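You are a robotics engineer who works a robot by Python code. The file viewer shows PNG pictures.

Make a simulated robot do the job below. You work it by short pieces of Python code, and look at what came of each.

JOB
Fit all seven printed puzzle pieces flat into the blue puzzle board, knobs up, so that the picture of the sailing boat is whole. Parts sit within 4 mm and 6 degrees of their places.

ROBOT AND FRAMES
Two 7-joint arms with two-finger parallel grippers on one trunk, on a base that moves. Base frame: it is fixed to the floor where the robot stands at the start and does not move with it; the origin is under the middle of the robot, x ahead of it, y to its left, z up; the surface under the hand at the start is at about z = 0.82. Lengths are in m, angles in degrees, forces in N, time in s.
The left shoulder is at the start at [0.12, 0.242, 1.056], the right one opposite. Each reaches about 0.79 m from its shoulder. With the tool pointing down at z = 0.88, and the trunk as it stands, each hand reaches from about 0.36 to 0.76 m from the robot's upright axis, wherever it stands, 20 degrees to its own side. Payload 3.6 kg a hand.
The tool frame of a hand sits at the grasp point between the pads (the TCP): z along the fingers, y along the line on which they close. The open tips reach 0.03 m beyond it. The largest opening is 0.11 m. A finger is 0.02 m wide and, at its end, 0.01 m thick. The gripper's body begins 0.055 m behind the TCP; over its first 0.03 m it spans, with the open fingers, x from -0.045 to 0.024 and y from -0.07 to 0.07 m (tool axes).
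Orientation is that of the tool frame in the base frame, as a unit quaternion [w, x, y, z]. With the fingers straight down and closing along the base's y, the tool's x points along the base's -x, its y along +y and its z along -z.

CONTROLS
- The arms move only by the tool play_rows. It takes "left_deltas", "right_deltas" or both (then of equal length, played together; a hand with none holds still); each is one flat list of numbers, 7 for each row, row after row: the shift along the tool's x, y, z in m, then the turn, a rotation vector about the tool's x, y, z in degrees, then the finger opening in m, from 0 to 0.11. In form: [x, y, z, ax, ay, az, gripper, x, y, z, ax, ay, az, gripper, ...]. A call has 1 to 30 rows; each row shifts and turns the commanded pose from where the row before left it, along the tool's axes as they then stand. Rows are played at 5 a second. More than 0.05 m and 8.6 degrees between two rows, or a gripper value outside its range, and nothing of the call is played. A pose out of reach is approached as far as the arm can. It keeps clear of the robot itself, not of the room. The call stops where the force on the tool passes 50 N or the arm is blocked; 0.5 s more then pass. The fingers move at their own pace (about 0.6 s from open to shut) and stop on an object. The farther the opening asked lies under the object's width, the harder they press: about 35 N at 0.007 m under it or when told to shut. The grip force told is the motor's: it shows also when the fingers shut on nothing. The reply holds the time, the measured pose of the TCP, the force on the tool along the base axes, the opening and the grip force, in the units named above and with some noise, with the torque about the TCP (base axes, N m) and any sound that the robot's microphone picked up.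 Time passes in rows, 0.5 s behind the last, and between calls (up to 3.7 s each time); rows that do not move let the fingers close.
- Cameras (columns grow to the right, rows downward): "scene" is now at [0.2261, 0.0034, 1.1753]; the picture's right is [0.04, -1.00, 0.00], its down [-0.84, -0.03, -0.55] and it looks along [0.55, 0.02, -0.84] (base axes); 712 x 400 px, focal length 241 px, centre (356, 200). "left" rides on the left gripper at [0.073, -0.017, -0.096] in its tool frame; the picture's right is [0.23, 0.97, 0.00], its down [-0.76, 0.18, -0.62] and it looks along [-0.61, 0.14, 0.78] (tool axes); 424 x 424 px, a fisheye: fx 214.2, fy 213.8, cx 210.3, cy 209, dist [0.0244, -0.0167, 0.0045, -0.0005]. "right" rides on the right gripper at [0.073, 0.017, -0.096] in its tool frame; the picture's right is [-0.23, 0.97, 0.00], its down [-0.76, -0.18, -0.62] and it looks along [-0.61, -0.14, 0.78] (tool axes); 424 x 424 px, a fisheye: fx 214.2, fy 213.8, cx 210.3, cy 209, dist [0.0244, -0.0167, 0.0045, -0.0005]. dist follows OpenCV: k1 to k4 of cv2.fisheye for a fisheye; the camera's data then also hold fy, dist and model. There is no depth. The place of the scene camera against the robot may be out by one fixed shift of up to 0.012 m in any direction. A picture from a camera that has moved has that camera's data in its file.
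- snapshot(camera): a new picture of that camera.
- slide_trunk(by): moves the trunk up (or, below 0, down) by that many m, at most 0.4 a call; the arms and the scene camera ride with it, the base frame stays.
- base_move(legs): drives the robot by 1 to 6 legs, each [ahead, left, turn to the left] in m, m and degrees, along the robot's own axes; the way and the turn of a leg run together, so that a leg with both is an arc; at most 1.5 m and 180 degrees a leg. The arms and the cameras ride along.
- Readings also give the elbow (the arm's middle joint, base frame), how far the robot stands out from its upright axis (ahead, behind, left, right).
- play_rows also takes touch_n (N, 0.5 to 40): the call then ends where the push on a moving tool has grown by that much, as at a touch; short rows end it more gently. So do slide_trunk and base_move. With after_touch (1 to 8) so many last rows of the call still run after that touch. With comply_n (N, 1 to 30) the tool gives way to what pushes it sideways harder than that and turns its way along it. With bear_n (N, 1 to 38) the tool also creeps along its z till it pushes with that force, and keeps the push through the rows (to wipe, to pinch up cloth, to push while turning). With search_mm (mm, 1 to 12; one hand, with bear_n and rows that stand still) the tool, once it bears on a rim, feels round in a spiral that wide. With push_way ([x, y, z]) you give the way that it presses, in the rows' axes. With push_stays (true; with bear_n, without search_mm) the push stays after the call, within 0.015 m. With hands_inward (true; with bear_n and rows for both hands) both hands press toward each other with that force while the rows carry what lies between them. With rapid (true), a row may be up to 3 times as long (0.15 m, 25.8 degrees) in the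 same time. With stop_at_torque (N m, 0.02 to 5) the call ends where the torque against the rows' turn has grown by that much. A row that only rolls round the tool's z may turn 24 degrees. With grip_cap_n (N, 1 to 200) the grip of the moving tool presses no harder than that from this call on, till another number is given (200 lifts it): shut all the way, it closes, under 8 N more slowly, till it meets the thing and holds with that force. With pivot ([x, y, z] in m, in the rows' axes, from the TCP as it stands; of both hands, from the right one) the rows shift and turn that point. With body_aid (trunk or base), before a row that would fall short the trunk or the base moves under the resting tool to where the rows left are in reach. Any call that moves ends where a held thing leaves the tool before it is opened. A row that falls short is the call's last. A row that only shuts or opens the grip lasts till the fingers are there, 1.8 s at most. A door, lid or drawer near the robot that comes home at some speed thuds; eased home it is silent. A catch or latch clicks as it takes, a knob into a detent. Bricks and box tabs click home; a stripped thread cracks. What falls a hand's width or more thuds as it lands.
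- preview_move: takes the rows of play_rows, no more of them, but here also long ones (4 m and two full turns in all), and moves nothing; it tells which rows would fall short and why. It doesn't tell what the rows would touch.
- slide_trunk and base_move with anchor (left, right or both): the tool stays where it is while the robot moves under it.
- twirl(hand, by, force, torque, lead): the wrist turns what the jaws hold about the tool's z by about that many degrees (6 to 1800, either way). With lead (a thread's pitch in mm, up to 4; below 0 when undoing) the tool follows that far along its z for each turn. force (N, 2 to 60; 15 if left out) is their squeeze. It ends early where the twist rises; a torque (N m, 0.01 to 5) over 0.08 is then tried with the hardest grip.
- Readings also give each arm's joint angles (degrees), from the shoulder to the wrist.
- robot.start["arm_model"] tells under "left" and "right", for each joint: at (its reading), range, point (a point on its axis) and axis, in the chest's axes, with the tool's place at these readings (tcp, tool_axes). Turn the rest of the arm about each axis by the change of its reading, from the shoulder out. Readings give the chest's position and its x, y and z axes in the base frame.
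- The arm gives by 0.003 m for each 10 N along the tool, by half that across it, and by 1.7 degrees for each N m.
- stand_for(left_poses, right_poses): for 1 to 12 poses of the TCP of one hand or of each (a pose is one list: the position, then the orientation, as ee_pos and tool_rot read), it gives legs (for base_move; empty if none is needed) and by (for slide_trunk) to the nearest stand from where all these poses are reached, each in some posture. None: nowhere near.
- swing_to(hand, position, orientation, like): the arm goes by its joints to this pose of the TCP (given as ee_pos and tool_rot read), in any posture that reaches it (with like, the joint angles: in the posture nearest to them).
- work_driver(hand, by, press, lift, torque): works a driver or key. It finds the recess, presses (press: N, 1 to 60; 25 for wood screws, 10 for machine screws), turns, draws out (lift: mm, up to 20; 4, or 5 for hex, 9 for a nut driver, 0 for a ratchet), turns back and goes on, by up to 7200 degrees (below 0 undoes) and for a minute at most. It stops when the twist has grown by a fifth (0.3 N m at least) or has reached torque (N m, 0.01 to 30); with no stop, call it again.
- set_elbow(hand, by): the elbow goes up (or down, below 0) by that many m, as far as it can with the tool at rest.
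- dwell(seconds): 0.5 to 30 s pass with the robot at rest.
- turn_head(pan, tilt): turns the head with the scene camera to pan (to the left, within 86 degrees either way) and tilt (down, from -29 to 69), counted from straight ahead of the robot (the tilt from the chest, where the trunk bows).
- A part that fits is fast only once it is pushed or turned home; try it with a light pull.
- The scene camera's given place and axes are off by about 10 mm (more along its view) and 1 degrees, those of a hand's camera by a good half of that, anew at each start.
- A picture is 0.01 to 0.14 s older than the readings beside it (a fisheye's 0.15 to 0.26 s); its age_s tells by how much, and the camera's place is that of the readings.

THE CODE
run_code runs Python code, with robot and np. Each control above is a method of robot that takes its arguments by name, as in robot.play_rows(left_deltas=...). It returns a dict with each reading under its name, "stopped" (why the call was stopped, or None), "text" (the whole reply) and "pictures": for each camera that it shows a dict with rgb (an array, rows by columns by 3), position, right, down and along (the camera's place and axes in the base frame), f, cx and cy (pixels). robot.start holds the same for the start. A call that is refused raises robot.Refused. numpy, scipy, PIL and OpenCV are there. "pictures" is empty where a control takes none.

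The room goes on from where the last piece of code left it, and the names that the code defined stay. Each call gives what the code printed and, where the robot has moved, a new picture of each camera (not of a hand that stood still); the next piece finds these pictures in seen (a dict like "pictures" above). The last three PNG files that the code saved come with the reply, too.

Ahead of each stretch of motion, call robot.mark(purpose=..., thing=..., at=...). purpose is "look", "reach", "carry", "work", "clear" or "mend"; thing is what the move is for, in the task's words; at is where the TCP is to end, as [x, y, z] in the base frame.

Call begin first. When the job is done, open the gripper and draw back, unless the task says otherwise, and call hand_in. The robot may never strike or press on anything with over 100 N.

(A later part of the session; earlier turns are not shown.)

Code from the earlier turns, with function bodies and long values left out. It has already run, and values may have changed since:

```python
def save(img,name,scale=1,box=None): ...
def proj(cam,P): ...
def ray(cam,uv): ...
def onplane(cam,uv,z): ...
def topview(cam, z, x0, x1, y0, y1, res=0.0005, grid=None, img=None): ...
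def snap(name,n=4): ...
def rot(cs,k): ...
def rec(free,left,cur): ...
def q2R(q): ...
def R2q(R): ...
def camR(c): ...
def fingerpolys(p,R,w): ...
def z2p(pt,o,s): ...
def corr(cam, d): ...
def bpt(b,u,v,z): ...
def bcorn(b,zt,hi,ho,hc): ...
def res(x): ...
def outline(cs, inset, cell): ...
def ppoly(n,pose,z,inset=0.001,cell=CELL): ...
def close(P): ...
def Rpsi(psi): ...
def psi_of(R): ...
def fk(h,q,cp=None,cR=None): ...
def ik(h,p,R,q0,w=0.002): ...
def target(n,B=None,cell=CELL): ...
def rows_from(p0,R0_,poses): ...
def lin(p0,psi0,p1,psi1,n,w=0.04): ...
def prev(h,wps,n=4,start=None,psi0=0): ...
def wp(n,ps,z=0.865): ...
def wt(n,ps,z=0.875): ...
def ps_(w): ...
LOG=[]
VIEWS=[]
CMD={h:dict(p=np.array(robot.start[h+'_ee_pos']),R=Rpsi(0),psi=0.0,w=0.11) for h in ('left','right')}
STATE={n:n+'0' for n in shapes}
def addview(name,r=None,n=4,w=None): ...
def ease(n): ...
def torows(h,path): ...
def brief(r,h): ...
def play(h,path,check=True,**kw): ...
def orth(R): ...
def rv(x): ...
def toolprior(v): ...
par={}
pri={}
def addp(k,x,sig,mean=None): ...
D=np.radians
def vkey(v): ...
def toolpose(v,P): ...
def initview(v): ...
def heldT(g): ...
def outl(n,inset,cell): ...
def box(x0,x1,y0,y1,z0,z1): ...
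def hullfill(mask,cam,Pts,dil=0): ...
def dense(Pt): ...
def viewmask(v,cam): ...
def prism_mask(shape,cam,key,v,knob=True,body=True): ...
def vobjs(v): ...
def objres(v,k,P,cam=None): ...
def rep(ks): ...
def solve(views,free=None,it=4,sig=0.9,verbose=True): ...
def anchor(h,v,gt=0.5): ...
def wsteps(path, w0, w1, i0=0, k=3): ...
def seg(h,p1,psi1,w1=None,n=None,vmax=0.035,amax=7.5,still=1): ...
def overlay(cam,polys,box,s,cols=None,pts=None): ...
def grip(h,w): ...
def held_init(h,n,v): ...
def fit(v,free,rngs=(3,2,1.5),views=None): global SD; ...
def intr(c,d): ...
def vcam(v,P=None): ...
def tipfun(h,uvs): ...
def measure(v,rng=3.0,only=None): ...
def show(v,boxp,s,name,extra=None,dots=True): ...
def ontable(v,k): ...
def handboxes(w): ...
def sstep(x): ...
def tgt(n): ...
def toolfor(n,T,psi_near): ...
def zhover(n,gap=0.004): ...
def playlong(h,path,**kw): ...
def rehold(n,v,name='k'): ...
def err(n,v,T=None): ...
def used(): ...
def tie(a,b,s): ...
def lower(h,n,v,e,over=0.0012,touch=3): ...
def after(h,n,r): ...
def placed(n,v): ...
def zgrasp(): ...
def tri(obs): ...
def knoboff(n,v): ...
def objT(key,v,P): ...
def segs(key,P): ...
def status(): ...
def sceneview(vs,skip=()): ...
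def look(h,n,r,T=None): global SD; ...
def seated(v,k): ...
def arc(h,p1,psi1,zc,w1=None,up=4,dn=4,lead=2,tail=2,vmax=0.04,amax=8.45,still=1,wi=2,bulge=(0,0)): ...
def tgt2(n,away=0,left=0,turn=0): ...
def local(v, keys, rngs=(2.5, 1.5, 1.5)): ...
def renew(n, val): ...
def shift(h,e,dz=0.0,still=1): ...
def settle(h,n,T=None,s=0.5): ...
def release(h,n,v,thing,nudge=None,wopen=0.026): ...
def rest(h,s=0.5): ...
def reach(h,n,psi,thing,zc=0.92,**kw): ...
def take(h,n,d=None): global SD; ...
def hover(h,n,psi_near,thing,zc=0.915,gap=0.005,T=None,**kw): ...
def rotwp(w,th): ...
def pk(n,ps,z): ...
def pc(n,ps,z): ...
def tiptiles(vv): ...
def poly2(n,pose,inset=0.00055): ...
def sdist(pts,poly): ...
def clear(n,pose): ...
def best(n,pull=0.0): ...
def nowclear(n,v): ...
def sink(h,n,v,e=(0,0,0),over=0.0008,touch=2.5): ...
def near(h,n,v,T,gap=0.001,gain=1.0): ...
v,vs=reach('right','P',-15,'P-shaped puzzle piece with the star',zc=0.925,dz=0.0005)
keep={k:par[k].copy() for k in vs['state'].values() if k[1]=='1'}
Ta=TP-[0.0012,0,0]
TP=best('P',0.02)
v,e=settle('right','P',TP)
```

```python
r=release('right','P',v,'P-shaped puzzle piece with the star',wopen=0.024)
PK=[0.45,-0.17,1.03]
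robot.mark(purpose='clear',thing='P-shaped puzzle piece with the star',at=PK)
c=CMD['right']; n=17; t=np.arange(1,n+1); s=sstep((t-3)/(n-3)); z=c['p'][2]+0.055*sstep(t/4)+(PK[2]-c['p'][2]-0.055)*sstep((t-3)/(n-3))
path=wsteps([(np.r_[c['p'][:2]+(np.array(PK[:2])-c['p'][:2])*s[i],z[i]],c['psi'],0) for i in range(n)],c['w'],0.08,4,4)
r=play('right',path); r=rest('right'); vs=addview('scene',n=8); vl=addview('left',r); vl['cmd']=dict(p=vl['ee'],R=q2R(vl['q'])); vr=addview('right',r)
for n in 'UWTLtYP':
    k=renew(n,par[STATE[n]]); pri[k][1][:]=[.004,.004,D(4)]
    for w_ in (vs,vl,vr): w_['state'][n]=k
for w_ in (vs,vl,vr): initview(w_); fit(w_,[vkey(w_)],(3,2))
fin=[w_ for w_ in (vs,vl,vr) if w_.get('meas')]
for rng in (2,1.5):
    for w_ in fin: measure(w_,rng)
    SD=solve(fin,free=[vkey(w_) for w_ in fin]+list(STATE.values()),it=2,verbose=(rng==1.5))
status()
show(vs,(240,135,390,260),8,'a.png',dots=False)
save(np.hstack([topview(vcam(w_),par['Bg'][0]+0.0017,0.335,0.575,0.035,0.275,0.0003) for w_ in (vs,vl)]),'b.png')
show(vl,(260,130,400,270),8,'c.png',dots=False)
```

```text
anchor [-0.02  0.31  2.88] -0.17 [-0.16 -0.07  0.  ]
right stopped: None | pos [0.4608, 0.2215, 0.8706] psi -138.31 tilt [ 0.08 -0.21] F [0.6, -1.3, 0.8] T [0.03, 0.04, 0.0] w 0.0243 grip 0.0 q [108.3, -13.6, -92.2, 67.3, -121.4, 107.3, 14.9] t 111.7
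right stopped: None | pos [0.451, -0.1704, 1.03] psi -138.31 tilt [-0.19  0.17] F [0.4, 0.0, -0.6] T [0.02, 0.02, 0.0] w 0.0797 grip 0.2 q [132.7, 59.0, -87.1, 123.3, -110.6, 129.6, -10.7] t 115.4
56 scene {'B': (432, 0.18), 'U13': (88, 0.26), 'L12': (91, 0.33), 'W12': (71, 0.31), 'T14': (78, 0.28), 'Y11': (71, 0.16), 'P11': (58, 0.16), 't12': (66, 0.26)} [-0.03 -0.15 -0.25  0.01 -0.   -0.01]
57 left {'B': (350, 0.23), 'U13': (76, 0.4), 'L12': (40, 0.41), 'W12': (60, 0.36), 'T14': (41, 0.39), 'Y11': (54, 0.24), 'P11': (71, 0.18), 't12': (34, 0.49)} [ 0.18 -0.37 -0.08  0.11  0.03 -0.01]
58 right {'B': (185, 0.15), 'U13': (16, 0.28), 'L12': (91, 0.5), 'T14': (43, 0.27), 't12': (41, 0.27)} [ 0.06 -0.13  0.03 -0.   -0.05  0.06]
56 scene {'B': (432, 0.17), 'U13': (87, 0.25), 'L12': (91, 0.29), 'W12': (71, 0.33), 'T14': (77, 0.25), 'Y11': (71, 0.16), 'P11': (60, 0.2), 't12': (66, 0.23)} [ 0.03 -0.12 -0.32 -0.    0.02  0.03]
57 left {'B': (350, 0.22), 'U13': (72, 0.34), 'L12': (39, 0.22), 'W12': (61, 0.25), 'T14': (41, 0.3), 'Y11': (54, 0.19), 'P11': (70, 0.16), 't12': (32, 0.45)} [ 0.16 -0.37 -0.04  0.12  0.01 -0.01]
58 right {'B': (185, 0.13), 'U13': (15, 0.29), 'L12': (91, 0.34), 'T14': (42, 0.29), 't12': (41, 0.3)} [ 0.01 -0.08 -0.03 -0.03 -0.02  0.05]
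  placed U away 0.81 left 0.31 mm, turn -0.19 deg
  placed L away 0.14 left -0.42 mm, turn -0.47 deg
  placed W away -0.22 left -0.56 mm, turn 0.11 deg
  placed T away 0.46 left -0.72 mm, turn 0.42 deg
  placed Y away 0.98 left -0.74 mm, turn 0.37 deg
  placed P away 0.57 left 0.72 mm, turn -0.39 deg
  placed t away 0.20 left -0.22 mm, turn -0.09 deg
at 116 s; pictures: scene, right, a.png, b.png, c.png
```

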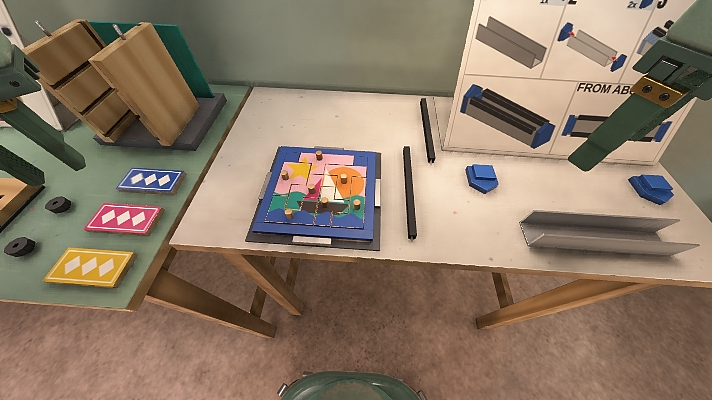

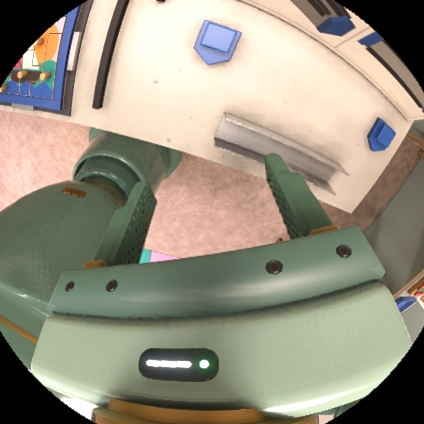

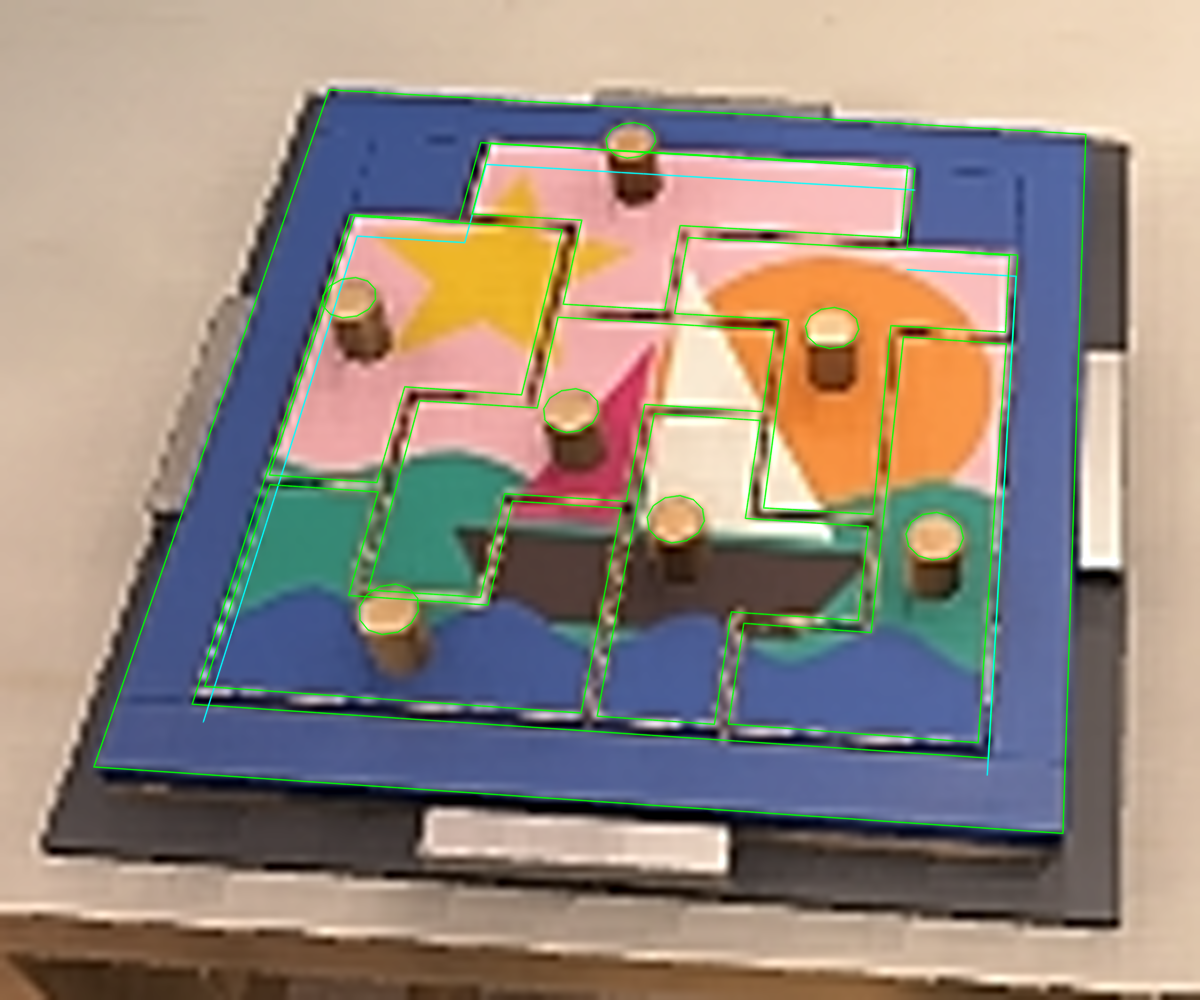

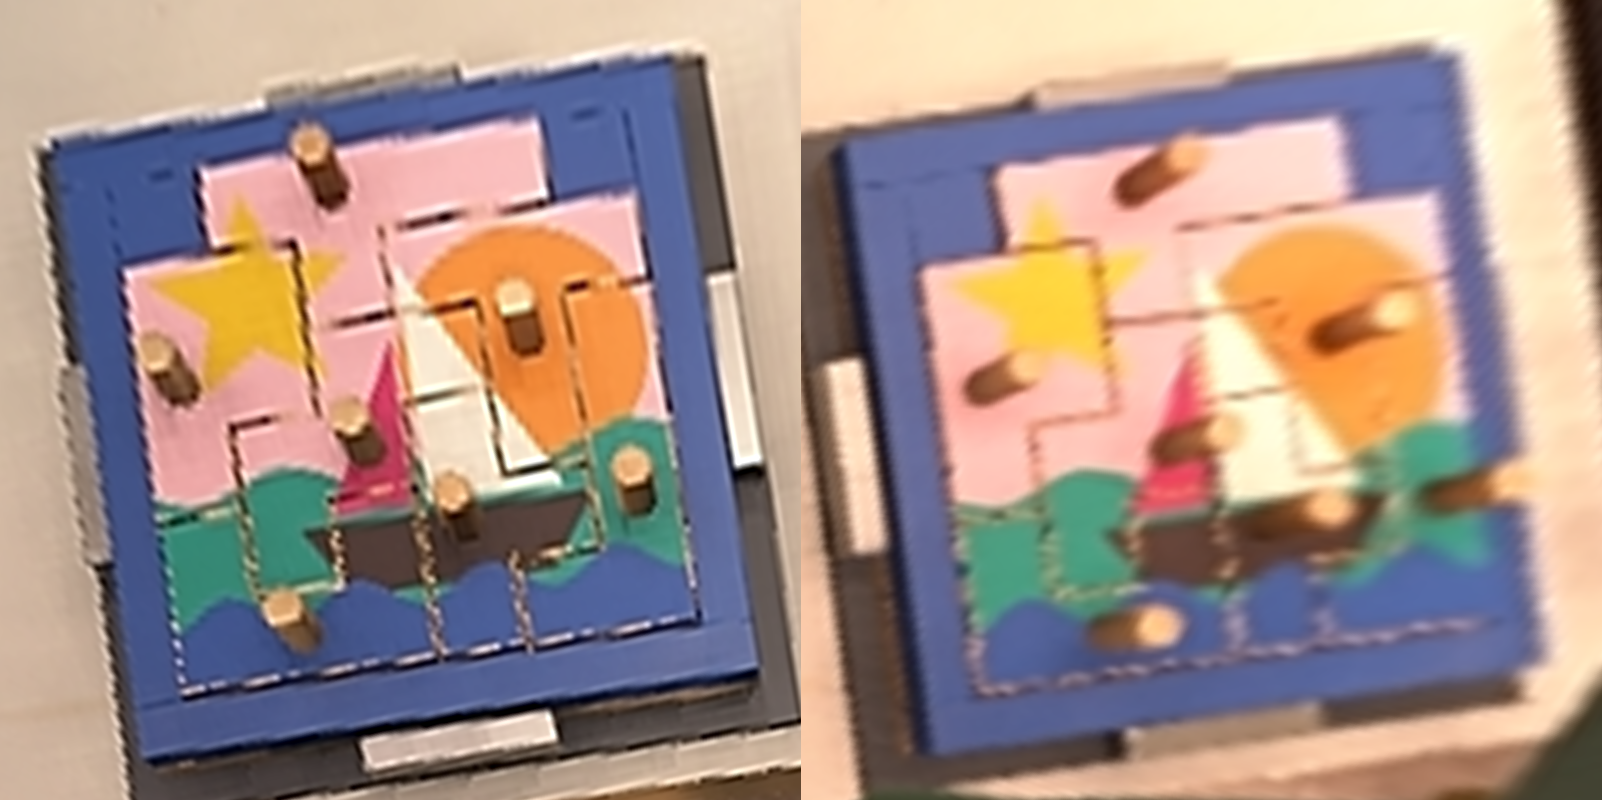

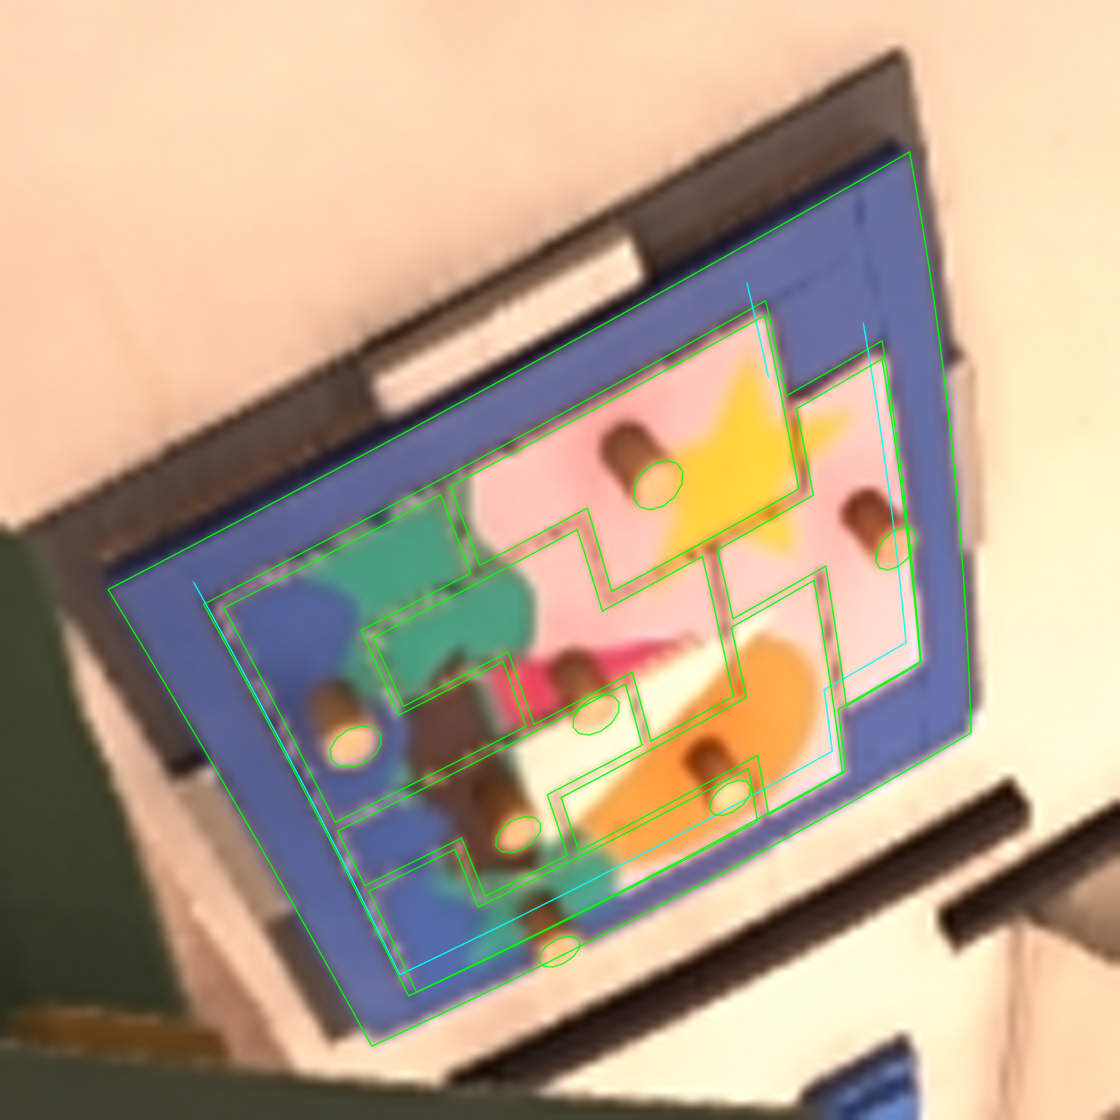

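Request:
hand_in()

```text
Handed in.
```

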